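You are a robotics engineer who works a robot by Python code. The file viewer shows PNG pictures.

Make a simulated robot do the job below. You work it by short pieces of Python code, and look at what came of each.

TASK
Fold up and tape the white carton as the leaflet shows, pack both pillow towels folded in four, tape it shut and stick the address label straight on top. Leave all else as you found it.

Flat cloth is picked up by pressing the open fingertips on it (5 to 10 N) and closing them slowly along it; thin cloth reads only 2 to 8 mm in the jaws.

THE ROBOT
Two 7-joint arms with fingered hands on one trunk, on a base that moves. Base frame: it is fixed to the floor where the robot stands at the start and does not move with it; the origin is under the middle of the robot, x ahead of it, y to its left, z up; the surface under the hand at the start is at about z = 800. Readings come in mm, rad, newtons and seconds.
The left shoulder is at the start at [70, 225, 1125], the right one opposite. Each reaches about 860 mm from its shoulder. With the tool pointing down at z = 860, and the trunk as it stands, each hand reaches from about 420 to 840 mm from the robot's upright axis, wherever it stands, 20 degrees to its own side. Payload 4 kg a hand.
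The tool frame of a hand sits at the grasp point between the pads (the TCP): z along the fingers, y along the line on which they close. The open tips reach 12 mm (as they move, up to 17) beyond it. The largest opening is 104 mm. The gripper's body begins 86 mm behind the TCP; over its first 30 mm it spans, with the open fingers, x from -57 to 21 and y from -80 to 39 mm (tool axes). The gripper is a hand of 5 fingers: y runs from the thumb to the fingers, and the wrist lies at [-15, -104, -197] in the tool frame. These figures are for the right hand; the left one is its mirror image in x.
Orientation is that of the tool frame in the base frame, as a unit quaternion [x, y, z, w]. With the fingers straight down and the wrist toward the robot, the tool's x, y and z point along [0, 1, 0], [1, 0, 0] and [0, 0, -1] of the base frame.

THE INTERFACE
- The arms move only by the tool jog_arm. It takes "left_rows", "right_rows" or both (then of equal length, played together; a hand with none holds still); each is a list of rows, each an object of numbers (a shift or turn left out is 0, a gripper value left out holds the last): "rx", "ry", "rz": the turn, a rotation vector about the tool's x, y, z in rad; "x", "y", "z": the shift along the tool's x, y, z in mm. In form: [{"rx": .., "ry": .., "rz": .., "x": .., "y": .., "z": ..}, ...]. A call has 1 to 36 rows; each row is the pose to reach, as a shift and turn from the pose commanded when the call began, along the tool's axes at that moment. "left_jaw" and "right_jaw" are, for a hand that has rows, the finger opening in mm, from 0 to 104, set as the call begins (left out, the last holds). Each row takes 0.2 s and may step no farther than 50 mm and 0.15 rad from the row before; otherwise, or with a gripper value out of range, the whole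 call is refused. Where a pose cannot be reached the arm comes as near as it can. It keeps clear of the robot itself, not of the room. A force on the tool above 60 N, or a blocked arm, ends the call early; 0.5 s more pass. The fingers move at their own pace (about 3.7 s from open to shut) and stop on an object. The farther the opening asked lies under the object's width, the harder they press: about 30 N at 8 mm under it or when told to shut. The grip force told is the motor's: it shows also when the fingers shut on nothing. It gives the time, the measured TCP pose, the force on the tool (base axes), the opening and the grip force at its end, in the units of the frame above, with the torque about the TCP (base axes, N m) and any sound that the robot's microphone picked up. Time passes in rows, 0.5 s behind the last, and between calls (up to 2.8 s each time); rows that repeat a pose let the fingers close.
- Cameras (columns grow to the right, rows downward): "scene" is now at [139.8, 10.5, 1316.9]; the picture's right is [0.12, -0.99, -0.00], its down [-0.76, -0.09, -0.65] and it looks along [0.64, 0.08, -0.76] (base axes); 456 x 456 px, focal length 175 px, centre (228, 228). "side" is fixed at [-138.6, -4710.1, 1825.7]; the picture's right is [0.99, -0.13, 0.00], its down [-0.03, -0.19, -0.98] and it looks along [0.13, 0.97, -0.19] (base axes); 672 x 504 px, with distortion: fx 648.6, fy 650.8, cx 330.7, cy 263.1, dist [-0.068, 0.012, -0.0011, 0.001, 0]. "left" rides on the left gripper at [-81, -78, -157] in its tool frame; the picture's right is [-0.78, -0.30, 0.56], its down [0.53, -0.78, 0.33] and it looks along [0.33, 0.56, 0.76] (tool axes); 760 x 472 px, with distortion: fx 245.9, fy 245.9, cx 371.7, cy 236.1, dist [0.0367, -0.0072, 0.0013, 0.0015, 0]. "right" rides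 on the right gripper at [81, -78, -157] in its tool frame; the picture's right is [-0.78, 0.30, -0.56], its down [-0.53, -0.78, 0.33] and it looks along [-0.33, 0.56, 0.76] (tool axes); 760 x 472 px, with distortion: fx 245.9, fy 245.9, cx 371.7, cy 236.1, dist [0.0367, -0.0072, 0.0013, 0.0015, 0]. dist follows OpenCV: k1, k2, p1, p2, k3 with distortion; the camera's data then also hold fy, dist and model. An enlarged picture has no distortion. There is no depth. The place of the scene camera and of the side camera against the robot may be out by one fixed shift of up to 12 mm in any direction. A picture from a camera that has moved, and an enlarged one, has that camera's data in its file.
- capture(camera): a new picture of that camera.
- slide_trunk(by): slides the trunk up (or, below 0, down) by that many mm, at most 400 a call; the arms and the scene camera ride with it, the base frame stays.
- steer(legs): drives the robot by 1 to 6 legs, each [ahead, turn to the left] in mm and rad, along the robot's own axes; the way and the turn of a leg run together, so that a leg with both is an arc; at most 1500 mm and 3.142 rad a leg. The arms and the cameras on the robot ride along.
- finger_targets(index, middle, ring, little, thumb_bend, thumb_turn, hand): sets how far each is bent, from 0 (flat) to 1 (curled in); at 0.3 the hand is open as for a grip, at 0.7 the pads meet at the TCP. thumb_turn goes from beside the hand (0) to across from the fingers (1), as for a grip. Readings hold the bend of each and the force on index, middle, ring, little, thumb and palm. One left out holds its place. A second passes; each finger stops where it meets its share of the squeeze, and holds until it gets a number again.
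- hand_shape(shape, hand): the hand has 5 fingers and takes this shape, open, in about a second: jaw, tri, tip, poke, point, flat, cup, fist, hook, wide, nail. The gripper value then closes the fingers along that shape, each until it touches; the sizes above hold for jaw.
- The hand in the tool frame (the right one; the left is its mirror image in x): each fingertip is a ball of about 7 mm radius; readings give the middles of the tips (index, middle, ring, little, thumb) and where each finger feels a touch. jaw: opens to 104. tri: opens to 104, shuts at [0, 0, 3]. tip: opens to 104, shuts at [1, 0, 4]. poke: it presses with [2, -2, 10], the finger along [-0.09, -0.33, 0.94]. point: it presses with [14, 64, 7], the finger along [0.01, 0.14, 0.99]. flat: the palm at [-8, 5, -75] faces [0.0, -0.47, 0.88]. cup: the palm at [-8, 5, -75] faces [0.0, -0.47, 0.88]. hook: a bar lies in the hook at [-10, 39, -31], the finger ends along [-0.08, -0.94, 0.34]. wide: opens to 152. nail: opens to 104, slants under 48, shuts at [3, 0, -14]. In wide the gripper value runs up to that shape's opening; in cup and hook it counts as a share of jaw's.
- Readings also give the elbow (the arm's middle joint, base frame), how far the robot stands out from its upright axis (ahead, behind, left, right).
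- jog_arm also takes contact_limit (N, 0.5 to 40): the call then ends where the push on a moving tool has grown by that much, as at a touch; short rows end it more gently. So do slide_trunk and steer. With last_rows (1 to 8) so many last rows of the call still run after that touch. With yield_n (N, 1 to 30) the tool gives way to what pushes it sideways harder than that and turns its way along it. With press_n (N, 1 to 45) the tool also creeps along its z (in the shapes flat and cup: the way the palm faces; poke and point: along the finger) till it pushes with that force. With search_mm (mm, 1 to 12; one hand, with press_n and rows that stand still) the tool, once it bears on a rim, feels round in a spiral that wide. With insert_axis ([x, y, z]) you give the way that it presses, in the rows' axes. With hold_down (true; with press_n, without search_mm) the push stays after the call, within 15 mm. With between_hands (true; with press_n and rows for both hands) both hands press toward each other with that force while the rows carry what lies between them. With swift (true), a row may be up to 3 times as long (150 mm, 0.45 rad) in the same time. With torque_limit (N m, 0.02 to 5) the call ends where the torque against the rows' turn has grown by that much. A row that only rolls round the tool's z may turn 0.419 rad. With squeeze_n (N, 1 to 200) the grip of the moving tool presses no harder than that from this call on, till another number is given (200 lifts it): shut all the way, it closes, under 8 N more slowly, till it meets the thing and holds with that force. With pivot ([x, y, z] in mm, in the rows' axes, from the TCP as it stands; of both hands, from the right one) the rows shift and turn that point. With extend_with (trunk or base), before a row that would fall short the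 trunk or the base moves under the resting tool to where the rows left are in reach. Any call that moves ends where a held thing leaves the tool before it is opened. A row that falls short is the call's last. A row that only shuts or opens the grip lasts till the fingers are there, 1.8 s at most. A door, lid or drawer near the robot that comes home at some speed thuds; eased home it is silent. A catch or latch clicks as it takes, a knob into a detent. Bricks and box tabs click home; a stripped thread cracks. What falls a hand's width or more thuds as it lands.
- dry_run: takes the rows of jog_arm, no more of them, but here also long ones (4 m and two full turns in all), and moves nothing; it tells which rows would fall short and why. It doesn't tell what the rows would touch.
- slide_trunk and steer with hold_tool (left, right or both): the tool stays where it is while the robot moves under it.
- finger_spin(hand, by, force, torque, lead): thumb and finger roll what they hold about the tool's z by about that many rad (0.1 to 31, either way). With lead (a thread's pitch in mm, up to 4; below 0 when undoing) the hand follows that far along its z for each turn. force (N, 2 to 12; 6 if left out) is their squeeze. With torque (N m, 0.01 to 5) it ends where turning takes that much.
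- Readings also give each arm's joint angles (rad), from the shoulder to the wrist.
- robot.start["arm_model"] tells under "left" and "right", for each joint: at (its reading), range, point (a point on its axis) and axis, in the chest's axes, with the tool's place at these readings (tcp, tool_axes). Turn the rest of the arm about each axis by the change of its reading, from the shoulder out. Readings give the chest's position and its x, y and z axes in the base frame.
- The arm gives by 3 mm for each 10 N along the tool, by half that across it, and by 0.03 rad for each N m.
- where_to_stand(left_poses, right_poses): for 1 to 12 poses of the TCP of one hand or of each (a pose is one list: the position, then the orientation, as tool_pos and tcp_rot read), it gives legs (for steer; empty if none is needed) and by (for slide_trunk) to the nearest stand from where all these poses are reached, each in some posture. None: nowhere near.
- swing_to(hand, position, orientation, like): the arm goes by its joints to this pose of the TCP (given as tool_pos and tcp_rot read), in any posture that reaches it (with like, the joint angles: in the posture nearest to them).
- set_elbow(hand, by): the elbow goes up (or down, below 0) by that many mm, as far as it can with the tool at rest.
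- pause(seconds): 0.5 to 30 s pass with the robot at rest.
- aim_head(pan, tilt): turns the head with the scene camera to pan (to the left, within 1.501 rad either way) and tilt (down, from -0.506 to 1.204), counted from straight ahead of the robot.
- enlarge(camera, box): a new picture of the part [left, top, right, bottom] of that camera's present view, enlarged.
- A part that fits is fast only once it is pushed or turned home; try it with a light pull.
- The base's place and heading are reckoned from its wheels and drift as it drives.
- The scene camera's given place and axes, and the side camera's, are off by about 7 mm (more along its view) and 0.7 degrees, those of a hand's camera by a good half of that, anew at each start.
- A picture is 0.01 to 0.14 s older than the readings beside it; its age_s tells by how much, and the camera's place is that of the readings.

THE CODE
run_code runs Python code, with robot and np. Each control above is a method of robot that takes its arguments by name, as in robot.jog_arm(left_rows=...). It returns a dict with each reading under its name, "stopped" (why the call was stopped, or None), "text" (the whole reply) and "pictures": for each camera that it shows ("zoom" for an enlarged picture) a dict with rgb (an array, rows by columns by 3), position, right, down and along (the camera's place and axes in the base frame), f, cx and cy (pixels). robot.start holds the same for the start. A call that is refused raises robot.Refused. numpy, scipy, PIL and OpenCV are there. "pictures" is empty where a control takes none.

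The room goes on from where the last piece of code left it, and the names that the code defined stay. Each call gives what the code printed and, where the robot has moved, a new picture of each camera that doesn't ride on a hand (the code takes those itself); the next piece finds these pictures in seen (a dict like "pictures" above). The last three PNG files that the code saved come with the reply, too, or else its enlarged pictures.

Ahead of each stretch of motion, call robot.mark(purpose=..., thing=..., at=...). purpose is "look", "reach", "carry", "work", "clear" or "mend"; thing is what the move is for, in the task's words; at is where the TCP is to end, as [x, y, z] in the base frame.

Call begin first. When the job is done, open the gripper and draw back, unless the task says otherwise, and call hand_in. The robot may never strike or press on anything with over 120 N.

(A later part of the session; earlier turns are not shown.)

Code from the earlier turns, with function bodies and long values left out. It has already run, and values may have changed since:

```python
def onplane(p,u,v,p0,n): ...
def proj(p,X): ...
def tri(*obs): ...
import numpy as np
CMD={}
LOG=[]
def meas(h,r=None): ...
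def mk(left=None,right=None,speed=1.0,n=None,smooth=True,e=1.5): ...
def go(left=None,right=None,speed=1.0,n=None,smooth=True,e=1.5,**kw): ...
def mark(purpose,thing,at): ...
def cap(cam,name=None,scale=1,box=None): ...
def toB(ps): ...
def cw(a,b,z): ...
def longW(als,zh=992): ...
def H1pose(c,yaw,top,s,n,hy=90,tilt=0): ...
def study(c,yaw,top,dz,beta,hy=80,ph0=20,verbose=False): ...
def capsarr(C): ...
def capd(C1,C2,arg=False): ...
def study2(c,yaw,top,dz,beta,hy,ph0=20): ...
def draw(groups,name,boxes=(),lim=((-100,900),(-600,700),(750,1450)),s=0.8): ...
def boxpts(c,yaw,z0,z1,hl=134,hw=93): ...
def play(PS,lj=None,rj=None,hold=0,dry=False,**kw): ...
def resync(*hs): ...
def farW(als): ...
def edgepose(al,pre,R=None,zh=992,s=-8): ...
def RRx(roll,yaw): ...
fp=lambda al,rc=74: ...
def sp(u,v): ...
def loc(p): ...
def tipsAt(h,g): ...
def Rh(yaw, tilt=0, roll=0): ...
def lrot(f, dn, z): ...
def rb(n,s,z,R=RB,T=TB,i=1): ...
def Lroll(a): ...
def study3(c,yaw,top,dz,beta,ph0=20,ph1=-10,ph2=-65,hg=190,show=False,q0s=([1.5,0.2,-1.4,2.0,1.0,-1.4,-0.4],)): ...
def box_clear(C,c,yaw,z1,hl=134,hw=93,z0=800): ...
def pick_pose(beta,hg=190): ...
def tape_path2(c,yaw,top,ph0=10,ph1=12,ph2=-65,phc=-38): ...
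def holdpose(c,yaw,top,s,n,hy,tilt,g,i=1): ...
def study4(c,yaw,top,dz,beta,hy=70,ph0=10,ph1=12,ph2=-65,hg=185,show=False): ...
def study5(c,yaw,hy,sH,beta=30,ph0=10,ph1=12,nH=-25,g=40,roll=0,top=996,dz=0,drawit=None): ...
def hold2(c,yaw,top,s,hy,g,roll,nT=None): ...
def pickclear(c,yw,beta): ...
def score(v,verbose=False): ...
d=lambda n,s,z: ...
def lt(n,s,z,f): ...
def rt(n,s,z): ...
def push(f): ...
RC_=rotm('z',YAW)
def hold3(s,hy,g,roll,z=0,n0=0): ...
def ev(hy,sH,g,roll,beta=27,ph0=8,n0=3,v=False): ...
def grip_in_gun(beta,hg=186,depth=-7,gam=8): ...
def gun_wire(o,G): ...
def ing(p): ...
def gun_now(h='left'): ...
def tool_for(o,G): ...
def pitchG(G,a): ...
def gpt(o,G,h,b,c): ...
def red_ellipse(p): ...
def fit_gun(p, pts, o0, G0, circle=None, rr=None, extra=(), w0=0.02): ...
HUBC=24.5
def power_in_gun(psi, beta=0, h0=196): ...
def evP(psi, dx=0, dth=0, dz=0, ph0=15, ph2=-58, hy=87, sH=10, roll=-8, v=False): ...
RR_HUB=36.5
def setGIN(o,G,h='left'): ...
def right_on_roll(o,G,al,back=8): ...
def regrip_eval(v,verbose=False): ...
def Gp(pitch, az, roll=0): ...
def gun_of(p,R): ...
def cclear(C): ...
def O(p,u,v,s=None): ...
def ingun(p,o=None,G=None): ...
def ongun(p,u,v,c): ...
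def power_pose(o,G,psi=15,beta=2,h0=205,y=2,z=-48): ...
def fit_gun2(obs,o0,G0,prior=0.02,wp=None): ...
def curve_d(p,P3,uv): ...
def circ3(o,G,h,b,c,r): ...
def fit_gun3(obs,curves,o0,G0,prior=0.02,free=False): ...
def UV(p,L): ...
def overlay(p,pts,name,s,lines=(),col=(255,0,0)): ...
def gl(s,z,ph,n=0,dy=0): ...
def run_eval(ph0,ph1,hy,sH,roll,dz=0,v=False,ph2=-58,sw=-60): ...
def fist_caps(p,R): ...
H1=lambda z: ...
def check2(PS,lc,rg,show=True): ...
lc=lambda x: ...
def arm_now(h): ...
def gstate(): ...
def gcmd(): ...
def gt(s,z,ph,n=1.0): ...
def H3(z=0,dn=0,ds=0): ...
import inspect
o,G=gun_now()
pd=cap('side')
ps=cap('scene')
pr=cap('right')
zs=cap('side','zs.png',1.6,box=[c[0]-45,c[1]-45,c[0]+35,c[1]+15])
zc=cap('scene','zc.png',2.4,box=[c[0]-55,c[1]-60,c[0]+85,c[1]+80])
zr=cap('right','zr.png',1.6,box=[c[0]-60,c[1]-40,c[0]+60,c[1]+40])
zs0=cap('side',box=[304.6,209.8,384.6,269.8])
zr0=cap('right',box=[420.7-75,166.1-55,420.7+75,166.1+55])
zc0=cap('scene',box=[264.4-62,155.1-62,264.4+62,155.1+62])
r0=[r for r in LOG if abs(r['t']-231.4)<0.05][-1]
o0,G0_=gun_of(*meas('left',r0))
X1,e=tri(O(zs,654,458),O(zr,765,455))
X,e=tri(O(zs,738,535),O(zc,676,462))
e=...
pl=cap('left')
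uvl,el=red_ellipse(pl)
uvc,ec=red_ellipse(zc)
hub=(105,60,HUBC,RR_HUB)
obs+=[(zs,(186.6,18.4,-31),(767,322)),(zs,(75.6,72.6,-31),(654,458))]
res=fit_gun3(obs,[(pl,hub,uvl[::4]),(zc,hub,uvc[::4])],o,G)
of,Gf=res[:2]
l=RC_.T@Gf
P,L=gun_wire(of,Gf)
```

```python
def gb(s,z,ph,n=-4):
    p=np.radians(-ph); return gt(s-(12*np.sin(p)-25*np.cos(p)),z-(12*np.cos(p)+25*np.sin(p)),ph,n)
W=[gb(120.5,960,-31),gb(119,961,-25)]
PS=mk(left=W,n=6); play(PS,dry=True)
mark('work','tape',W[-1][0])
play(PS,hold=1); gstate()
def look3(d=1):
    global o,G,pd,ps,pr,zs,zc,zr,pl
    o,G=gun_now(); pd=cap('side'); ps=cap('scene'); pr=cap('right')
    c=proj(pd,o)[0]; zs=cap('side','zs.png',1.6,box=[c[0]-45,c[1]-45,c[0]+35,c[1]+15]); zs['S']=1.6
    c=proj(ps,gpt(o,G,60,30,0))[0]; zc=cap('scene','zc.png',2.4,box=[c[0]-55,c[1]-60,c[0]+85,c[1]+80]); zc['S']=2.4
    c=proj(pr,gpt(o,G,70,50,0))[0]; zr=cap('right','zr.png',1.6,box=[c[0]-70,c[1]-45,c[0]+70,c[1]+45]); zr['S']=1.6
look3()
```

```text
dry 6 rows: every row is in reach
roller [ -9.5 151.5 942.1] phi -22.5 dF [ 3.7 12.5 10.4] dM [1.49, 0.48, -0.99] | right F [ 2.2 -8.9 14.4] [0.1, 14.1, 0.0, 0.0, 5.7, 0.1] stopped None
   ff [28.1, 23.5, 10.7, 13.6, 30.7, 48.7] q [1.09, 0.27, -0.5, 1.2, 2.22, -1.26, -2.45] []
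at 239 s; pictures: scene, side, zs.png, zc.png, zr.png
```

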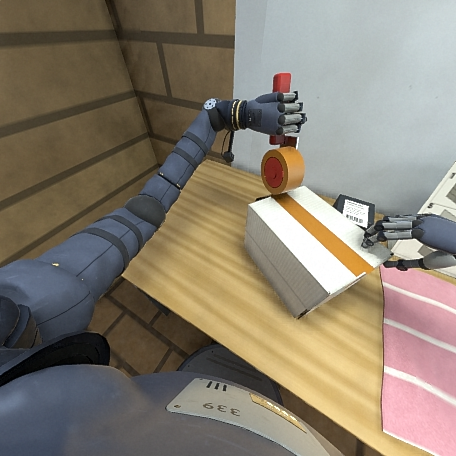

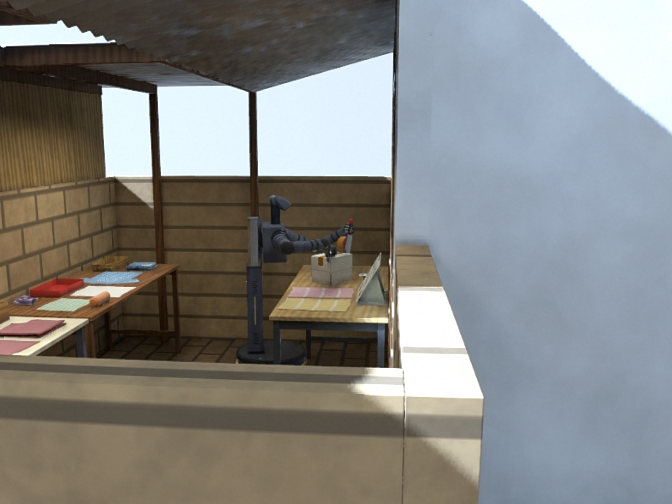

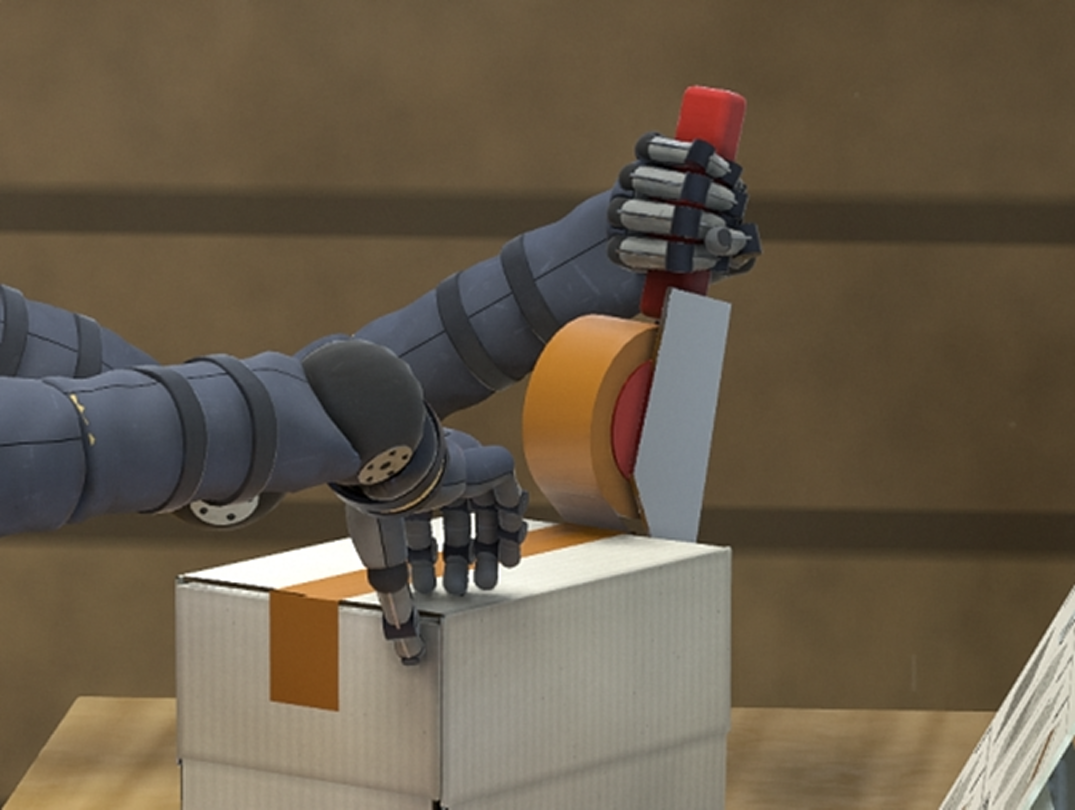

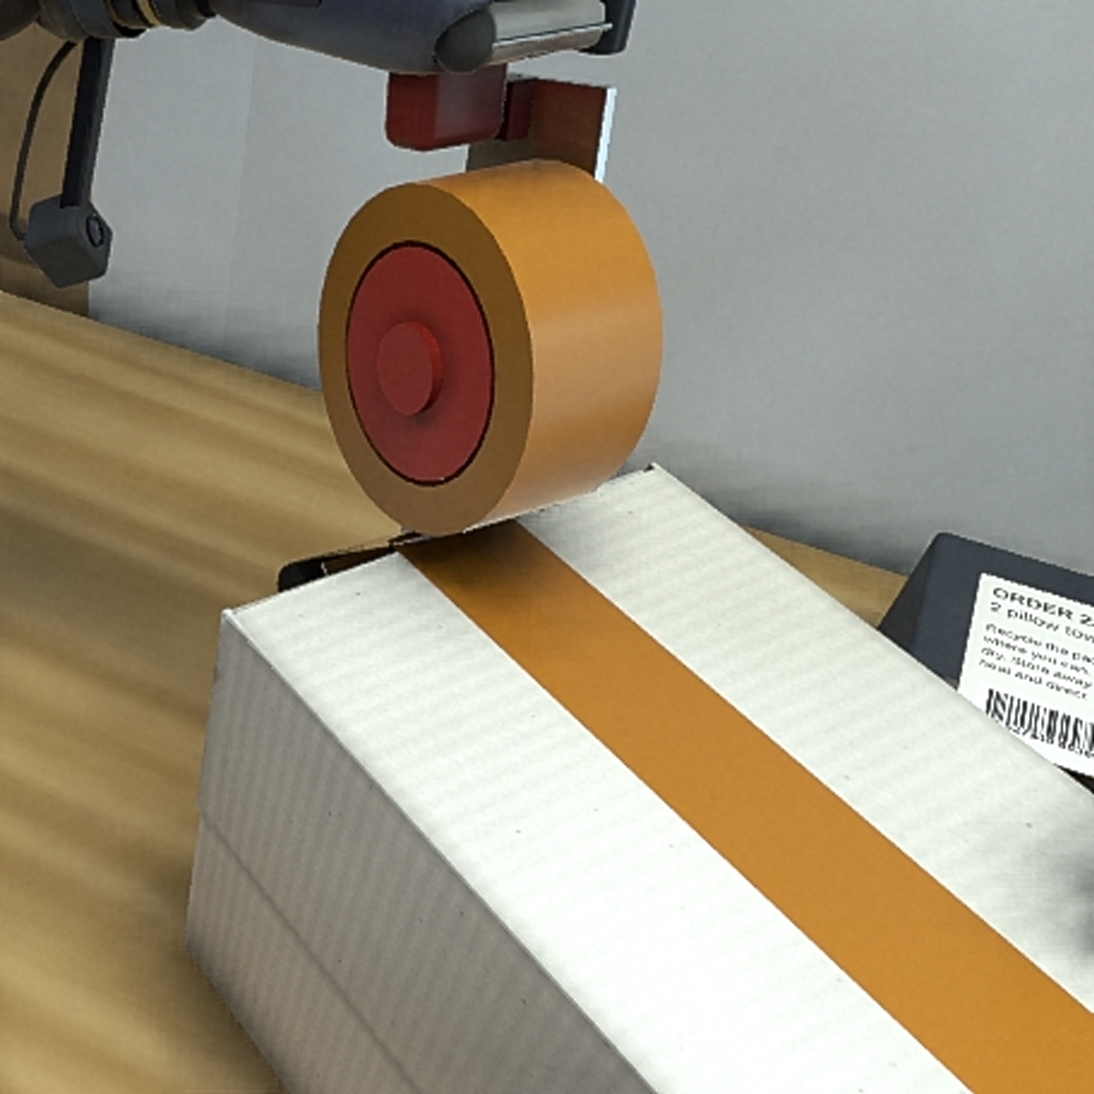

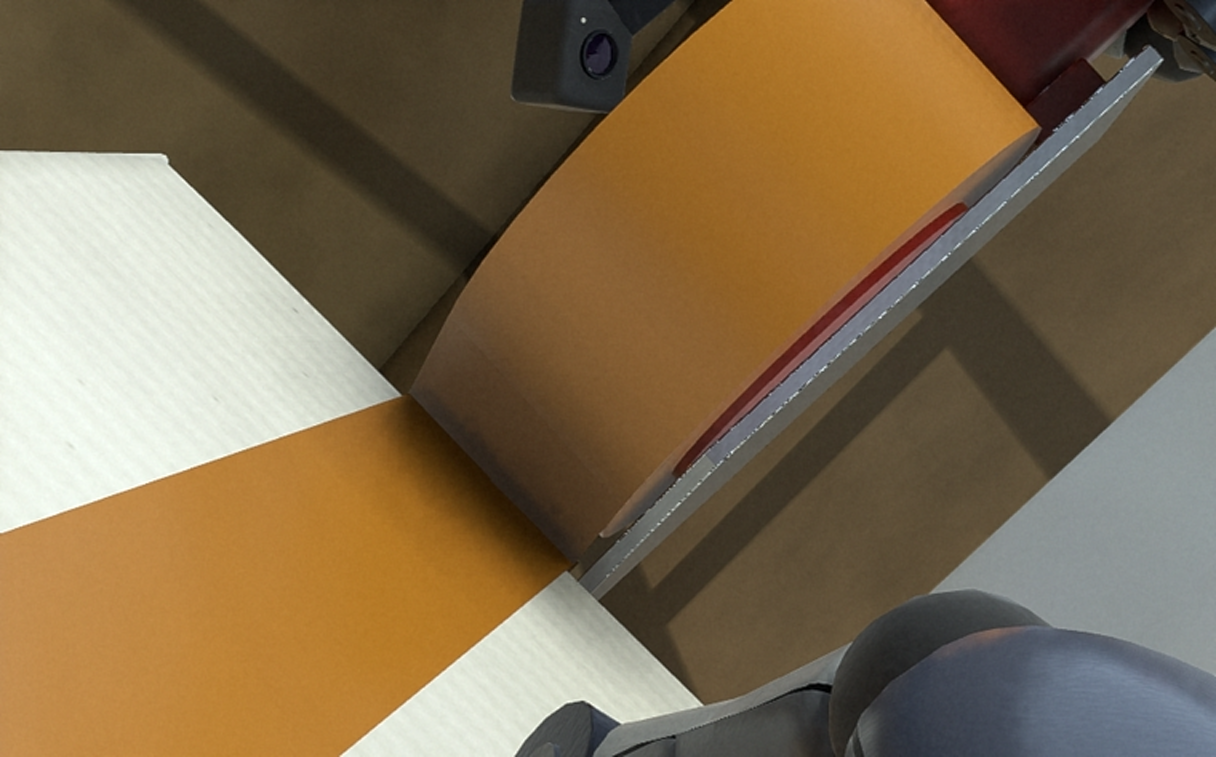

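```python
pl=cap('left'); uvl,el=red_ellipse(pl); uvc,ec=red_ellipse(zc)
obs=[(zs,(179.4,75.5,-30.3),(672,288)),(zr,(179.4,75.5,-30.3),(1156,50)),(zc,(179.4,75.5,-30.3),(613,88)),(zs,(186.6,18.4,-31),(730,303)),(zs,(75.6,72.6,-31),(635,475))]
res=fit_gun3(obs,[(pl,hub,uvl[::4]),(zc,hub,uvc[::4])],o,G); of,Gf=res[:2]; print(res[2:])
l=RC_.T@Gf; print(loc(of).round(1),np.degrees(np.arctan2(l[1,0],-l[2,0])))
print('blade',loc(gpt(of,Gf,12,25,26)).round(1),loc(gpt(of,Gf,12,25,-26)).round(1),'roll',loc(gpt(of,Gf,105,60,24)).round(1),loc(gpt(of,Gf,105,60,-24)).round(1))
X,e=tri(O(zr,168,160),O(zc,224,610)); print('farL',loc(X).round(1),e)
X,e=tri(O(zs,730,547),O(zc,654,465)); print('farR',loc(X).round(1),e)
c=proj(ps,of)[0]; z2=cap('scene','z2.png',2.4,box=[c[0]-25,c[1]-30,c[0]+25,c[1]+20]); z2['S']=2.4
P,L=gun_wire(of,Gf); overlay(z2,P,'a.png',2.4,L)
c=proj(pd,cw(0,135,1000))[0]; z3=cap('side','z3.png',1.6,box=[c[0]-16,c[1]-14,c[0]+16,c[1]+10]); z3['S']=1.6
```

```text
(array([ 7. , -1.8,  0.3,  5.9, 14.5, -3.4]), array([1.8, 3.4, 2.5, 2.9, 2.9]), np.float64(1.4))
[-12.8 166.8 938.8] -18.650811671798337
blade [-38.4 147.3 959. ] [ 13.5 146.6 957.2] roll [ -33.1  143.9 1058.2] [  14.9  143.2 1056.6]
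farL [-104.5  127.9  996.7] [0.1, 0.1]
farR [ 83.  132.7 992.8] [0.7, 0.7]
at 239 s; pictures: z2.png, a.png, z3.png
```

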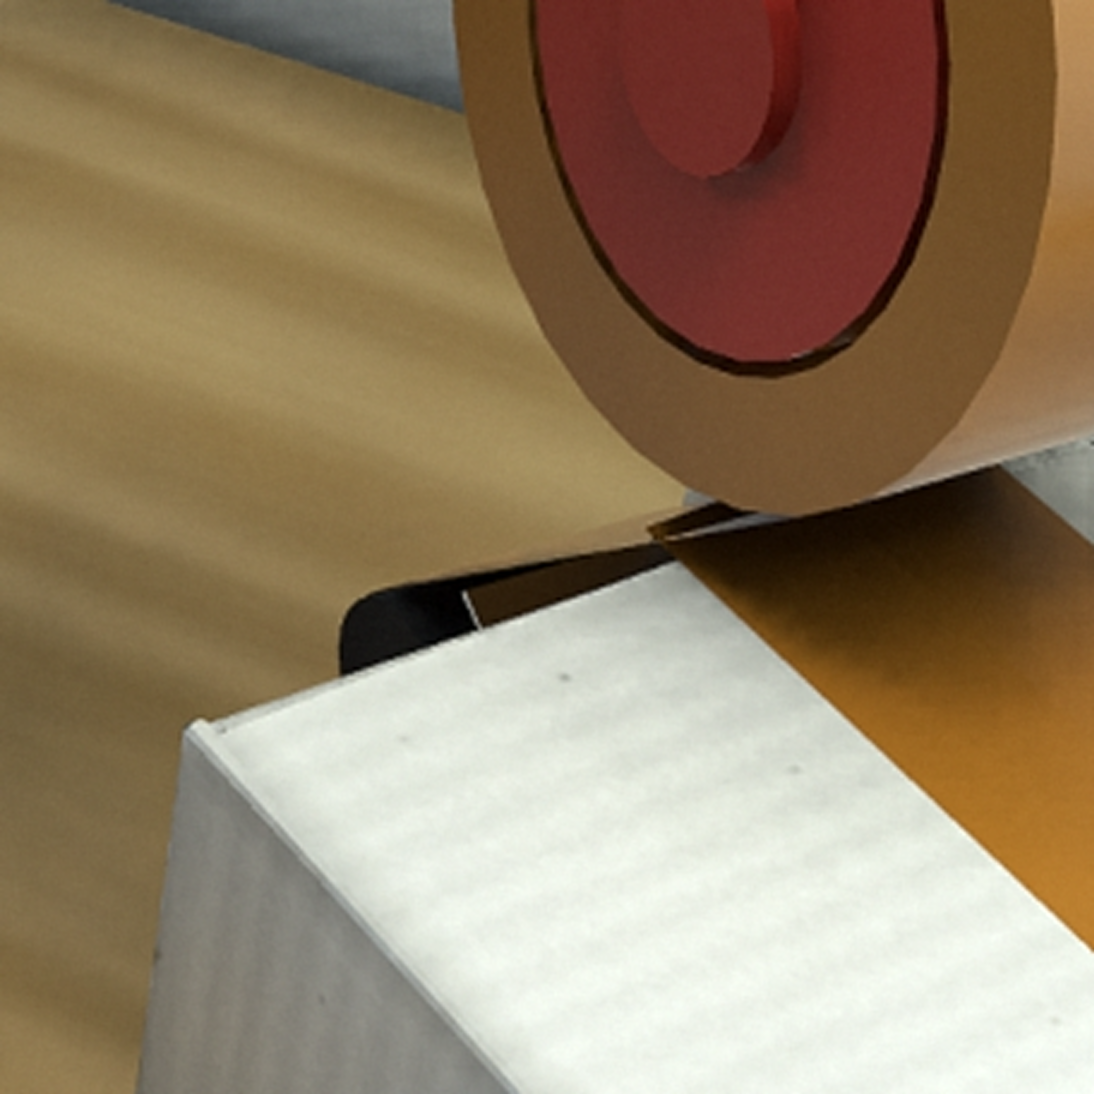

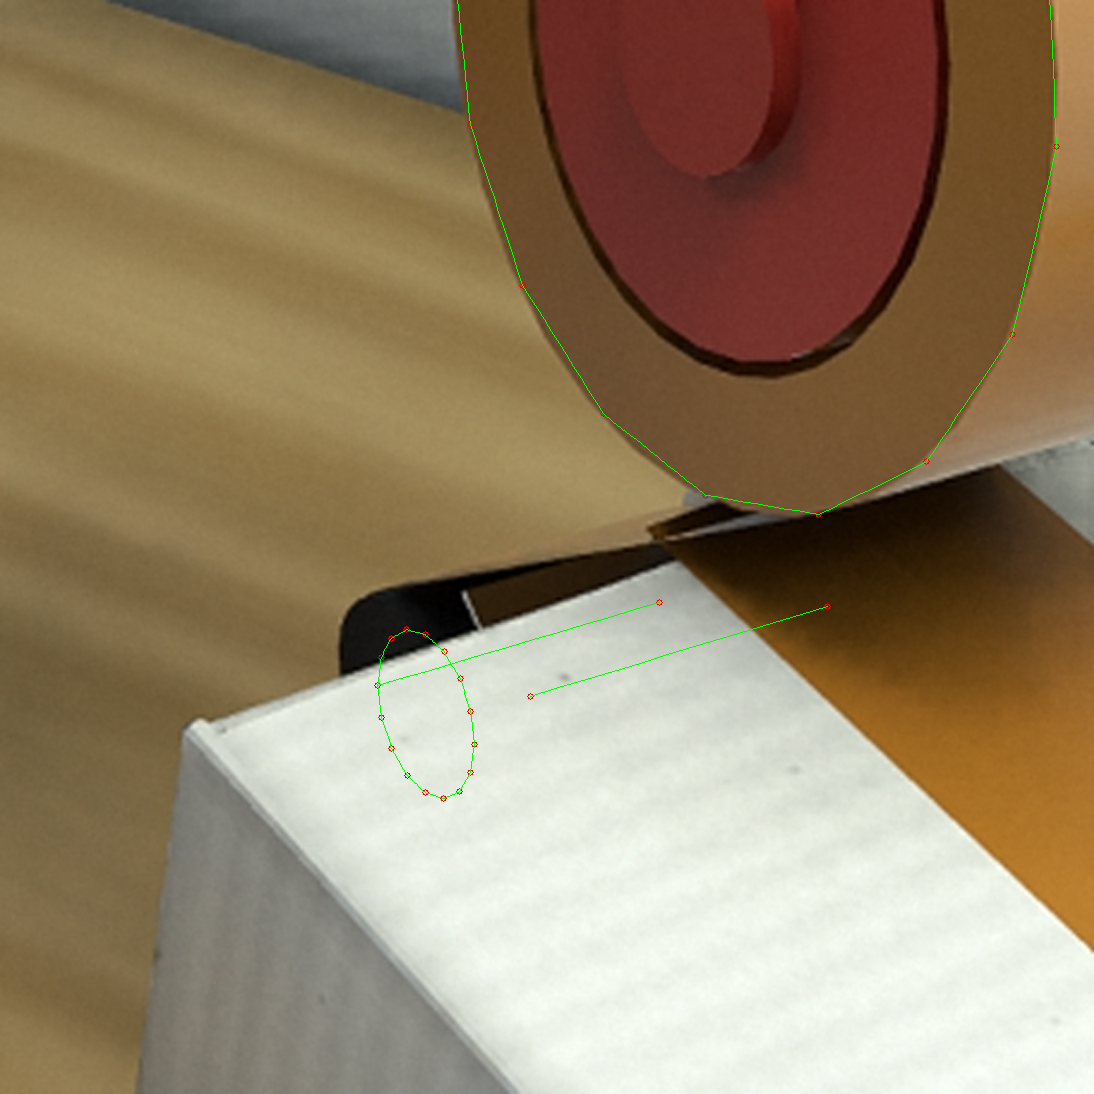

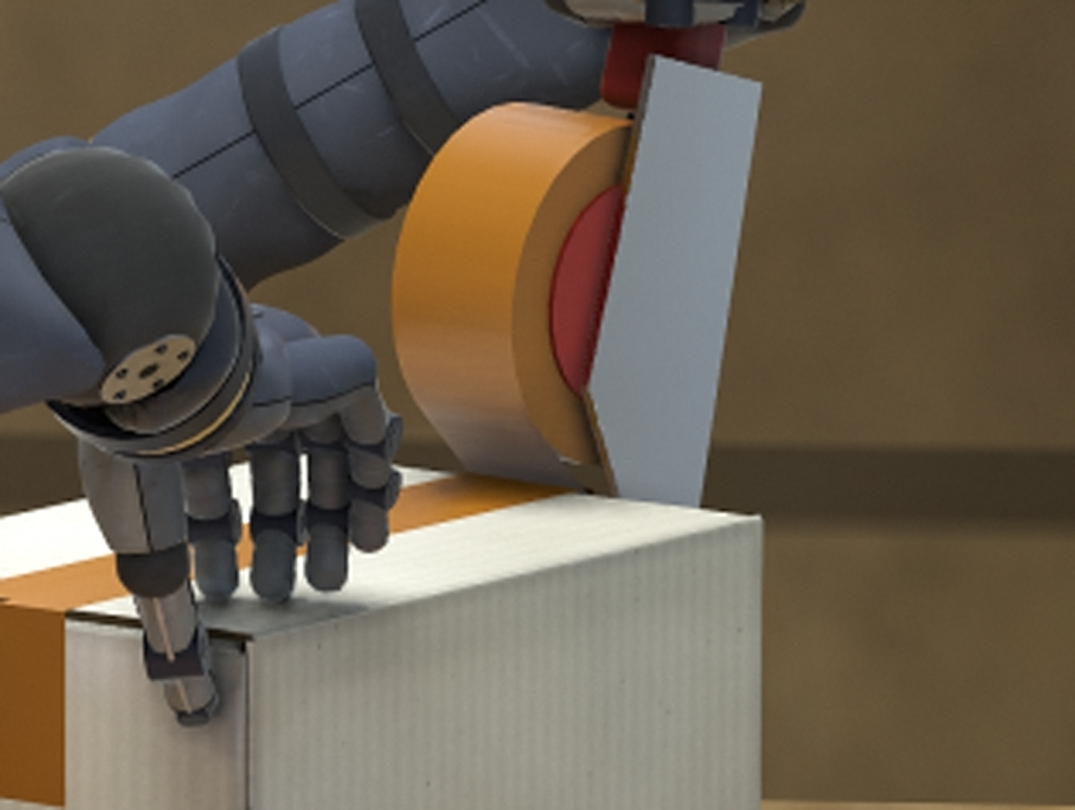

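```python
W=[gt(160,950,-27,-6),gt(180,980,-30,-8)]
mark('clear','tape gun',W[-1][0])
go(left=W,n=7,hold=1); gstate()
look3()
c=proj(ps,o)[0]; z2=cap('scene','z2.png',2.4,box=[c[0]-25,c[1]-25,c[0]+25,c[1]+25]); z2['S']=2.4
```

```text
roller [ -7.4 180.2 976.7] phi -30.4 dF [ 0.3 -1.4 -0.8] dM [-0.07, -0.19, 0.19] | right F [ 3.2 -4.4 15.5] [0.1, 13.2, 0.1, 0.0, 4.1, 0.0] stopped None
   ff [28.9, 22.6, 10.7, 13.0, 19.8, 53.9] q [1.19, 0.24, -0.42, 0.95, 2.28, -1.35, -2.46] []
at 242 s; pictures: scene, side, zc.png, zr.png, z2.png
```

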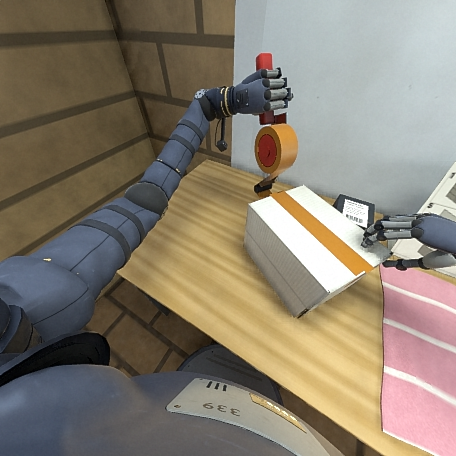

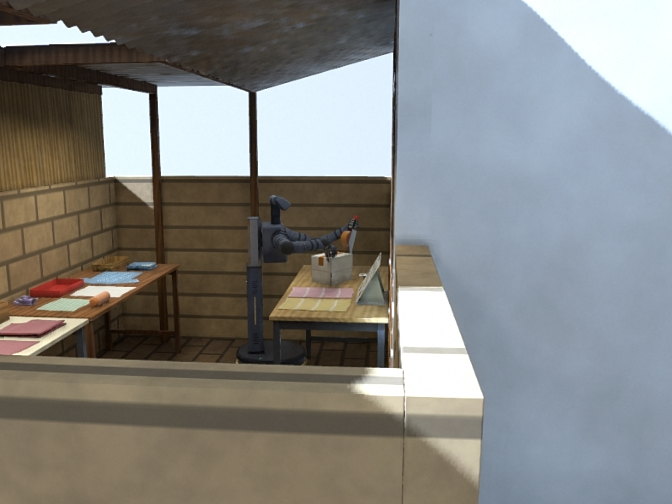

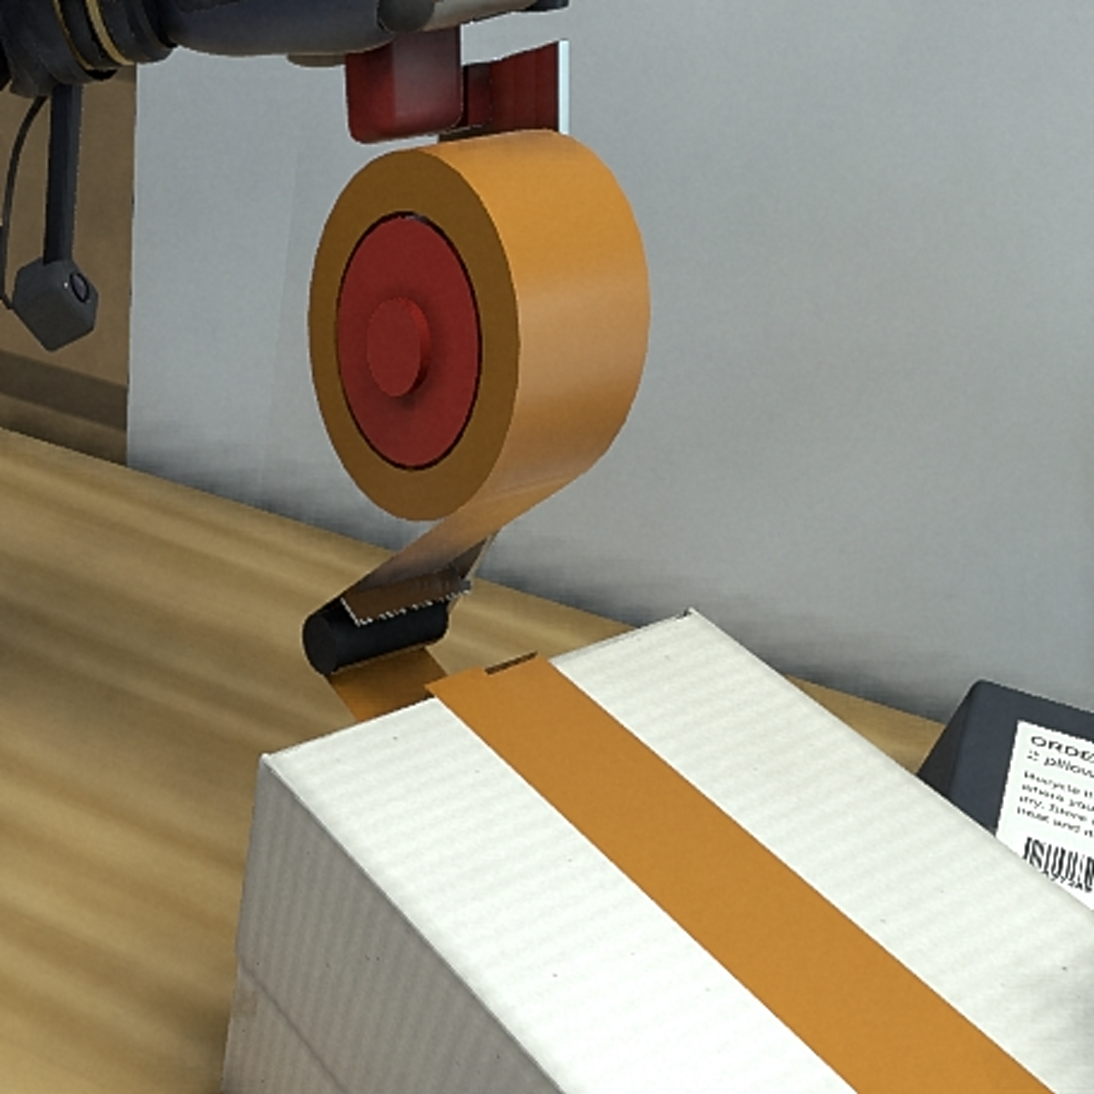

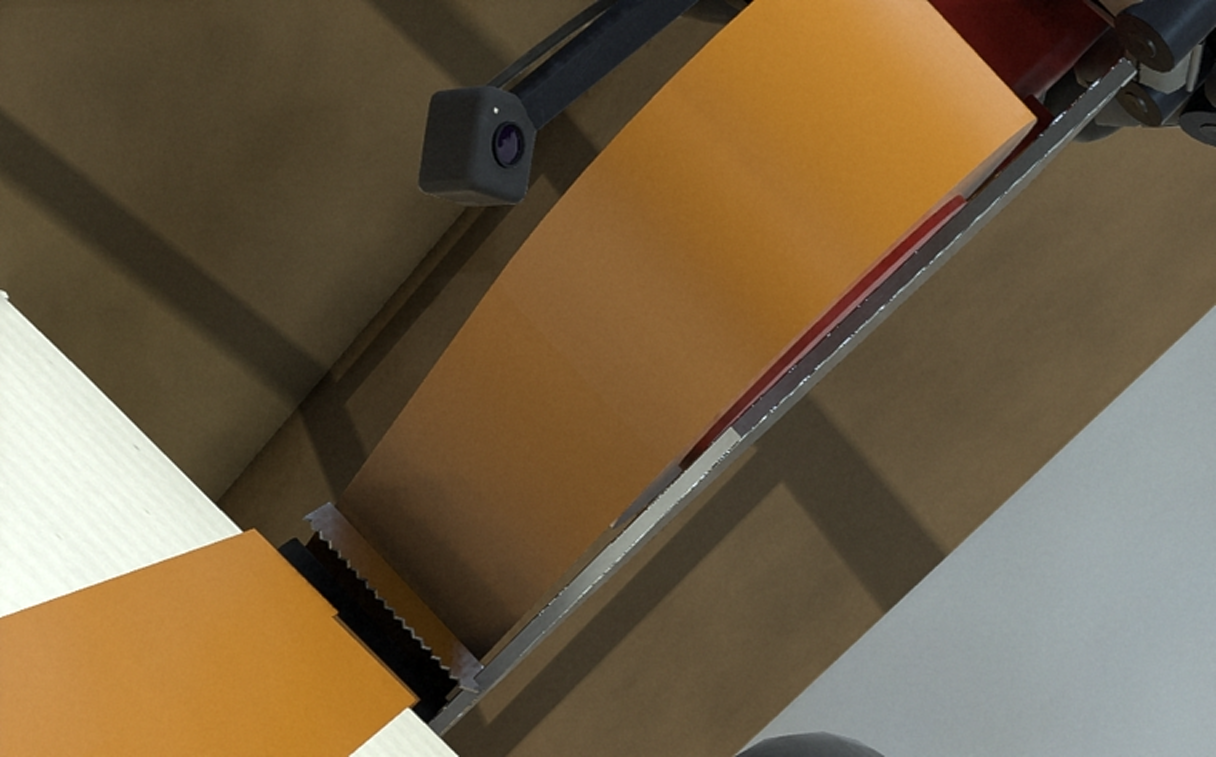

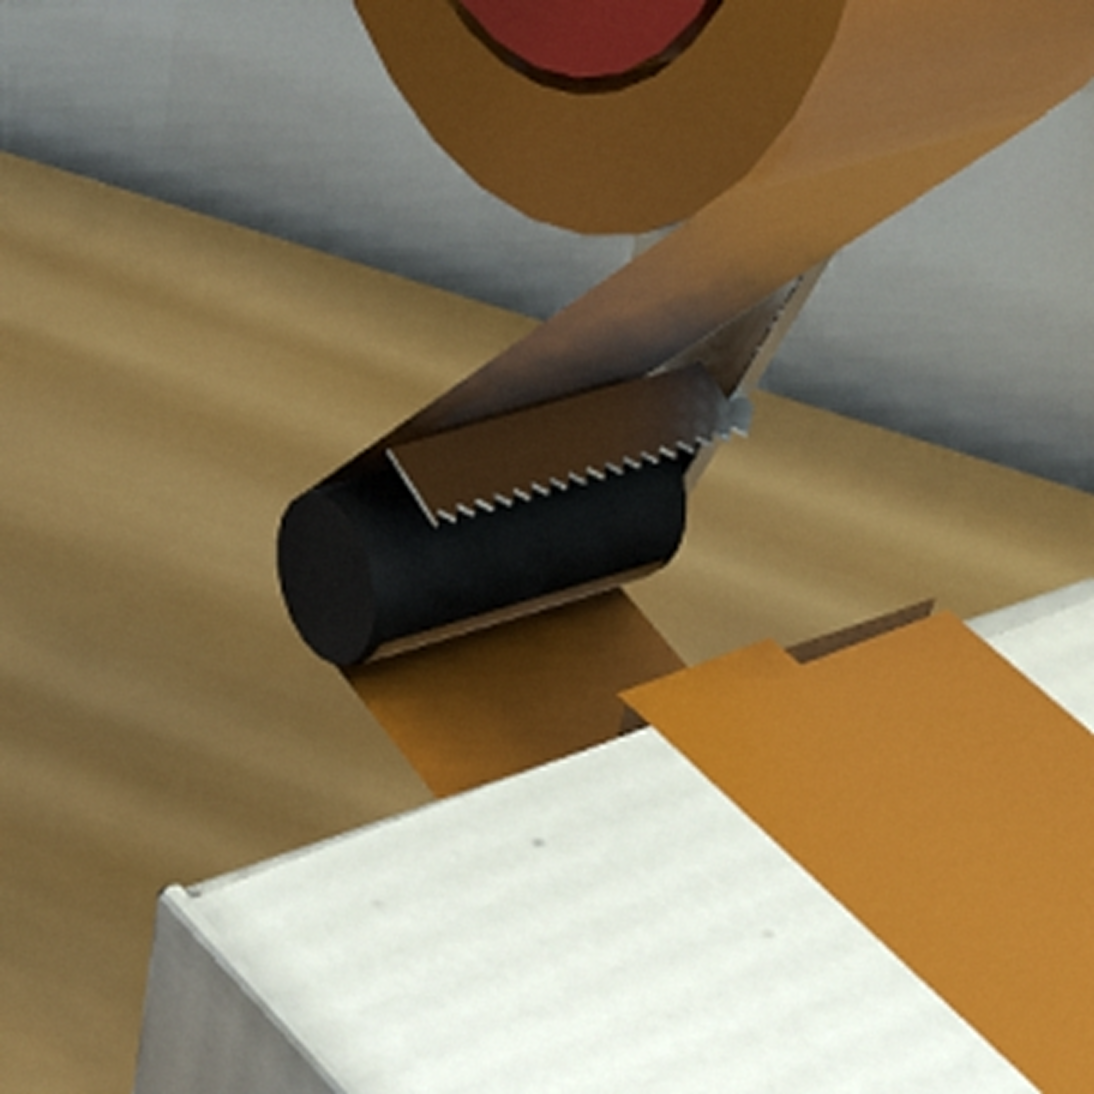

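```python
pl=cap('left'); uvl,el=red_ellipse(pl); uvc,ec=red_ellipse(zc)
bt,e=tri(O(zr,305,518),O(z2,436,523)); print('blade tip L',loc(bt).round(1),e)
br,e=tri(O(zr,331,502),O(z2,388,450)); print('blade root L',loc(br).round(1),e)
bt2,e=tri(O(zr,476,692),O(z2,746,434)); print('blade tip R',loc(bt2).round(1),e)
obs=[(zr,(179.4,75.5,-30.3),(1130,62)),(zc,(179.4,75.5,-30.3),(565,42)),(z2,(0,0,25),(326,572))]
res=fit_gun3(obs,[(pl,hub,uvl[::4]),(zc,hub,uvc[::4])],o,G); of,Gf=res[:2]; print(res[2:])
l=RC_.T@Gf; print(loc(of).round(1),np.degrees(np.arctan2(l[1,0],-l[2,0])),l.round(3).tolist())
for c_ in (24,25,26,27,28):
    print(c_,[ingun(onplane(*O(z2,*x),gpt(of,Gf,0,0,c_),Gf[:,2]),of,Gf).tolist() for x in ((326,572),(436,523),(388,450),(340,667),(437,797))])
print([ingun(x,of,Gf).tolist() for x in (bt,br,bt2)])
P,L=gun_wire(of,Gf); overlay(z2,P,'a.png',2.4,L); overlay(zs,P,'b.png',1.6,L)
X,e=tri(O(zr,3,292),O(z2,172,887)); print('farL',loc(X).round(1),e)
X,e=tri(O(zr,253,529),O(z2,618,692)); print('tapeL',loc(X).round(1),e)
X,e=tri(O(zr,418,698),O(z2,934,600)); print('tailR',loc(X).round(1),e)
```

```text
blade tip L [-36.9 173.5 996.9] [0.1, 0.1]
blade root L [ -37.1  185.5 1000.6] [0.1, 0.1]
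blade tip R [ 15.2 176.4 994.4] [1.3, 1.3]
(array([ 9.1, -3.6,  0.8,  6.3, 14. , -3.8]), array([2.8, 3.2, 1. ]), np.float64(1.1))
[-10.2 195.4 972.9] -24.92614684672534 [[-0.015, 0.02, -1.0], [-0.421, -0.907, -0.012], [-0.907, 0.421, 0.022]]
24 [[-0.5, -3.4, 24.0], [10.6, 24.2, 24.0], [18.8, 14.4, 24.0], [-13.8, -2.1, 24.0], [-27.9, 19.3, 24.0]]
25 [[-0.0, -1.8, 25.0], [11.1, 25.7, 25.0], [19.3, 15.9, 25.0], [-13.2, -0.5, 25.0], [-27.3, 20.8, 25.0]]
26 [[0.5, -0.2, 26.0], [11.6, 27.2, 26.0], [19.7, 17.5, 26.0], [-12.6, 1.1, 26.0], [-26.6, 22.4, 26.0]]
27 [[1.1, 1.4, 27.0], [12.1, 28.7, 27.0], [20.2, 19.0, 27.0], [-12.0, 2.7, 27.0], [-26.0, 23.9, 27.0]]
28 [[1.6, 3.0, 28.0], [12.6, 30.2, 28.0], [20.6, 20.6, 28.0], [-11.5, 4.3, 28.0], [-25.4, 25.4, 28.0]]
[[12.2, 29.4, 27.5], [20.6, 20.1, 27.6], [11.9, 26.8, -24.6]]
farL [-103.5  127.1  997.7] [0.4, 0.4]
tapeL [-36.2 134.3 997.6] [0.6, 0.6]
tailR [ 11.1 133.1 997. ] [0.4, 0.4]
at 242 s; pictures: a.png, b.png
```

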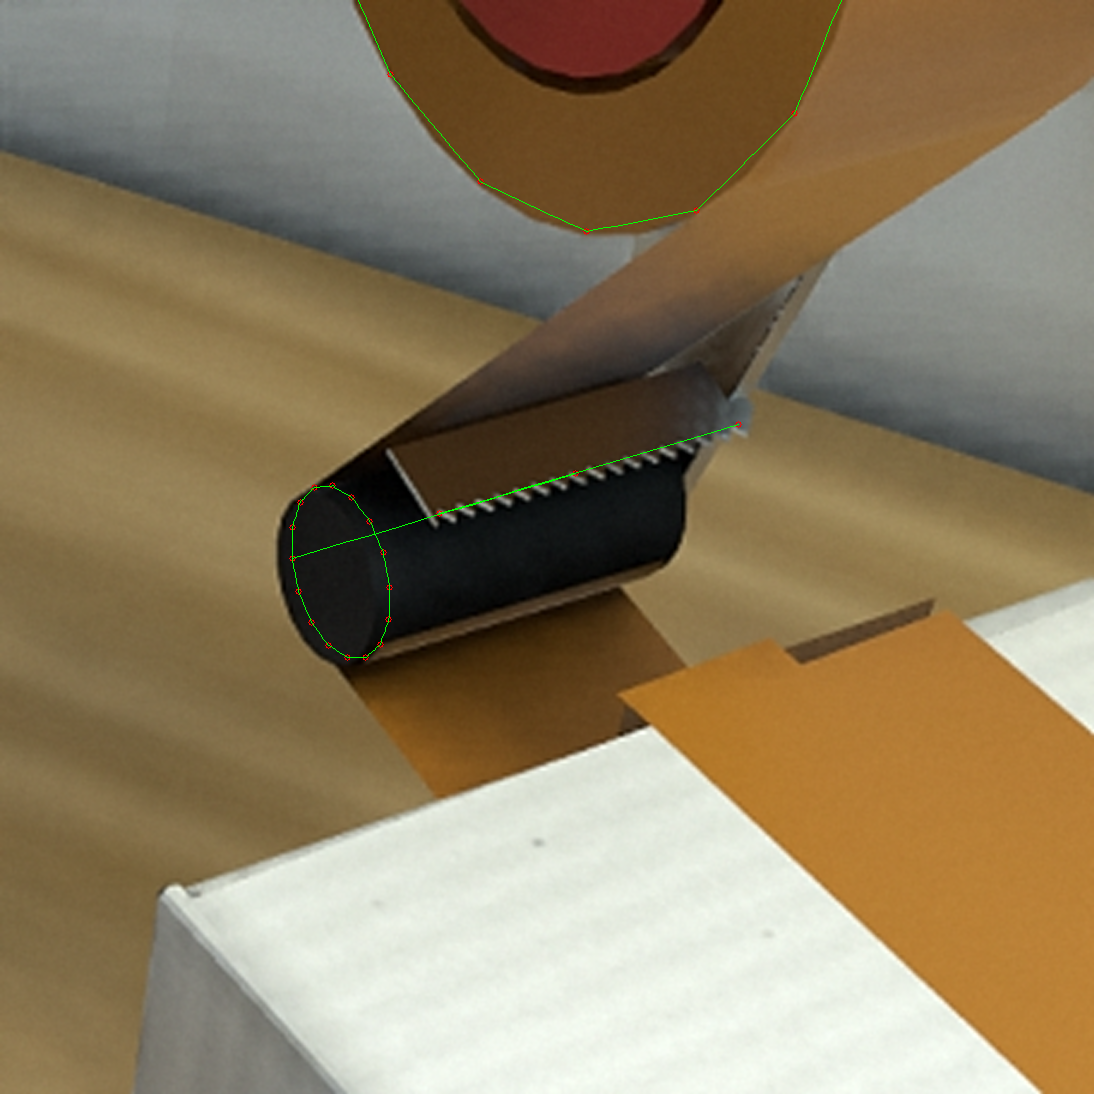

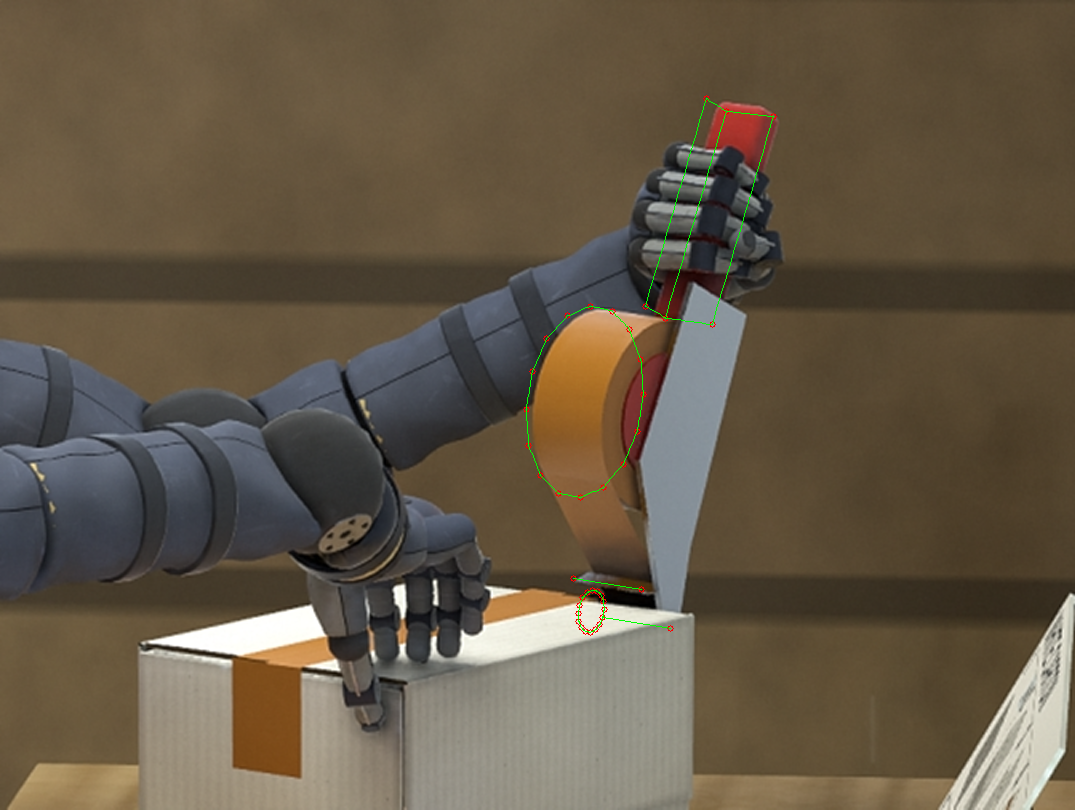

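```python
setGIN(of,Gf); resync('left'); CMD['left']=gt(195.4,976,-25,-10) if False else CMD['left']
print(gcmd())
W=[gt(165,950,-38,-11),gt(146,932,-44,-12),gt(144,920,-44,-12),gt(143.5,911,-43,-12)]
PS=mk(left=W,n=14); play(PS,dry=True)
mark('work','tape',W[-1][0])
play(PS,hold=1); gstate()
look3()
```

```text
(array([-10.2, 195.4, 972.9]), np.float64(-24.9))
dry 14 rows: every row is in reach
roller [-14.7 151.1 914.9] phi -42.8 dF [ 1.4 12.1 11.4] dM [0.41, 0.51, -0.45] | right F [ 2.6 -6.1 16.6] [0.0, 15.5, 0.0, 0.0, 4.1, 0.1] stopped None
   ff [29.9, 22.3, 10.0, 11.6, 21.4, 54.6] q [0.99, 0.19, -0.32, 0.89, 2.42, -1.36, -2.49] []
at 245 s; pictures: scene, side, zs.png, zc.png, zr.png
```

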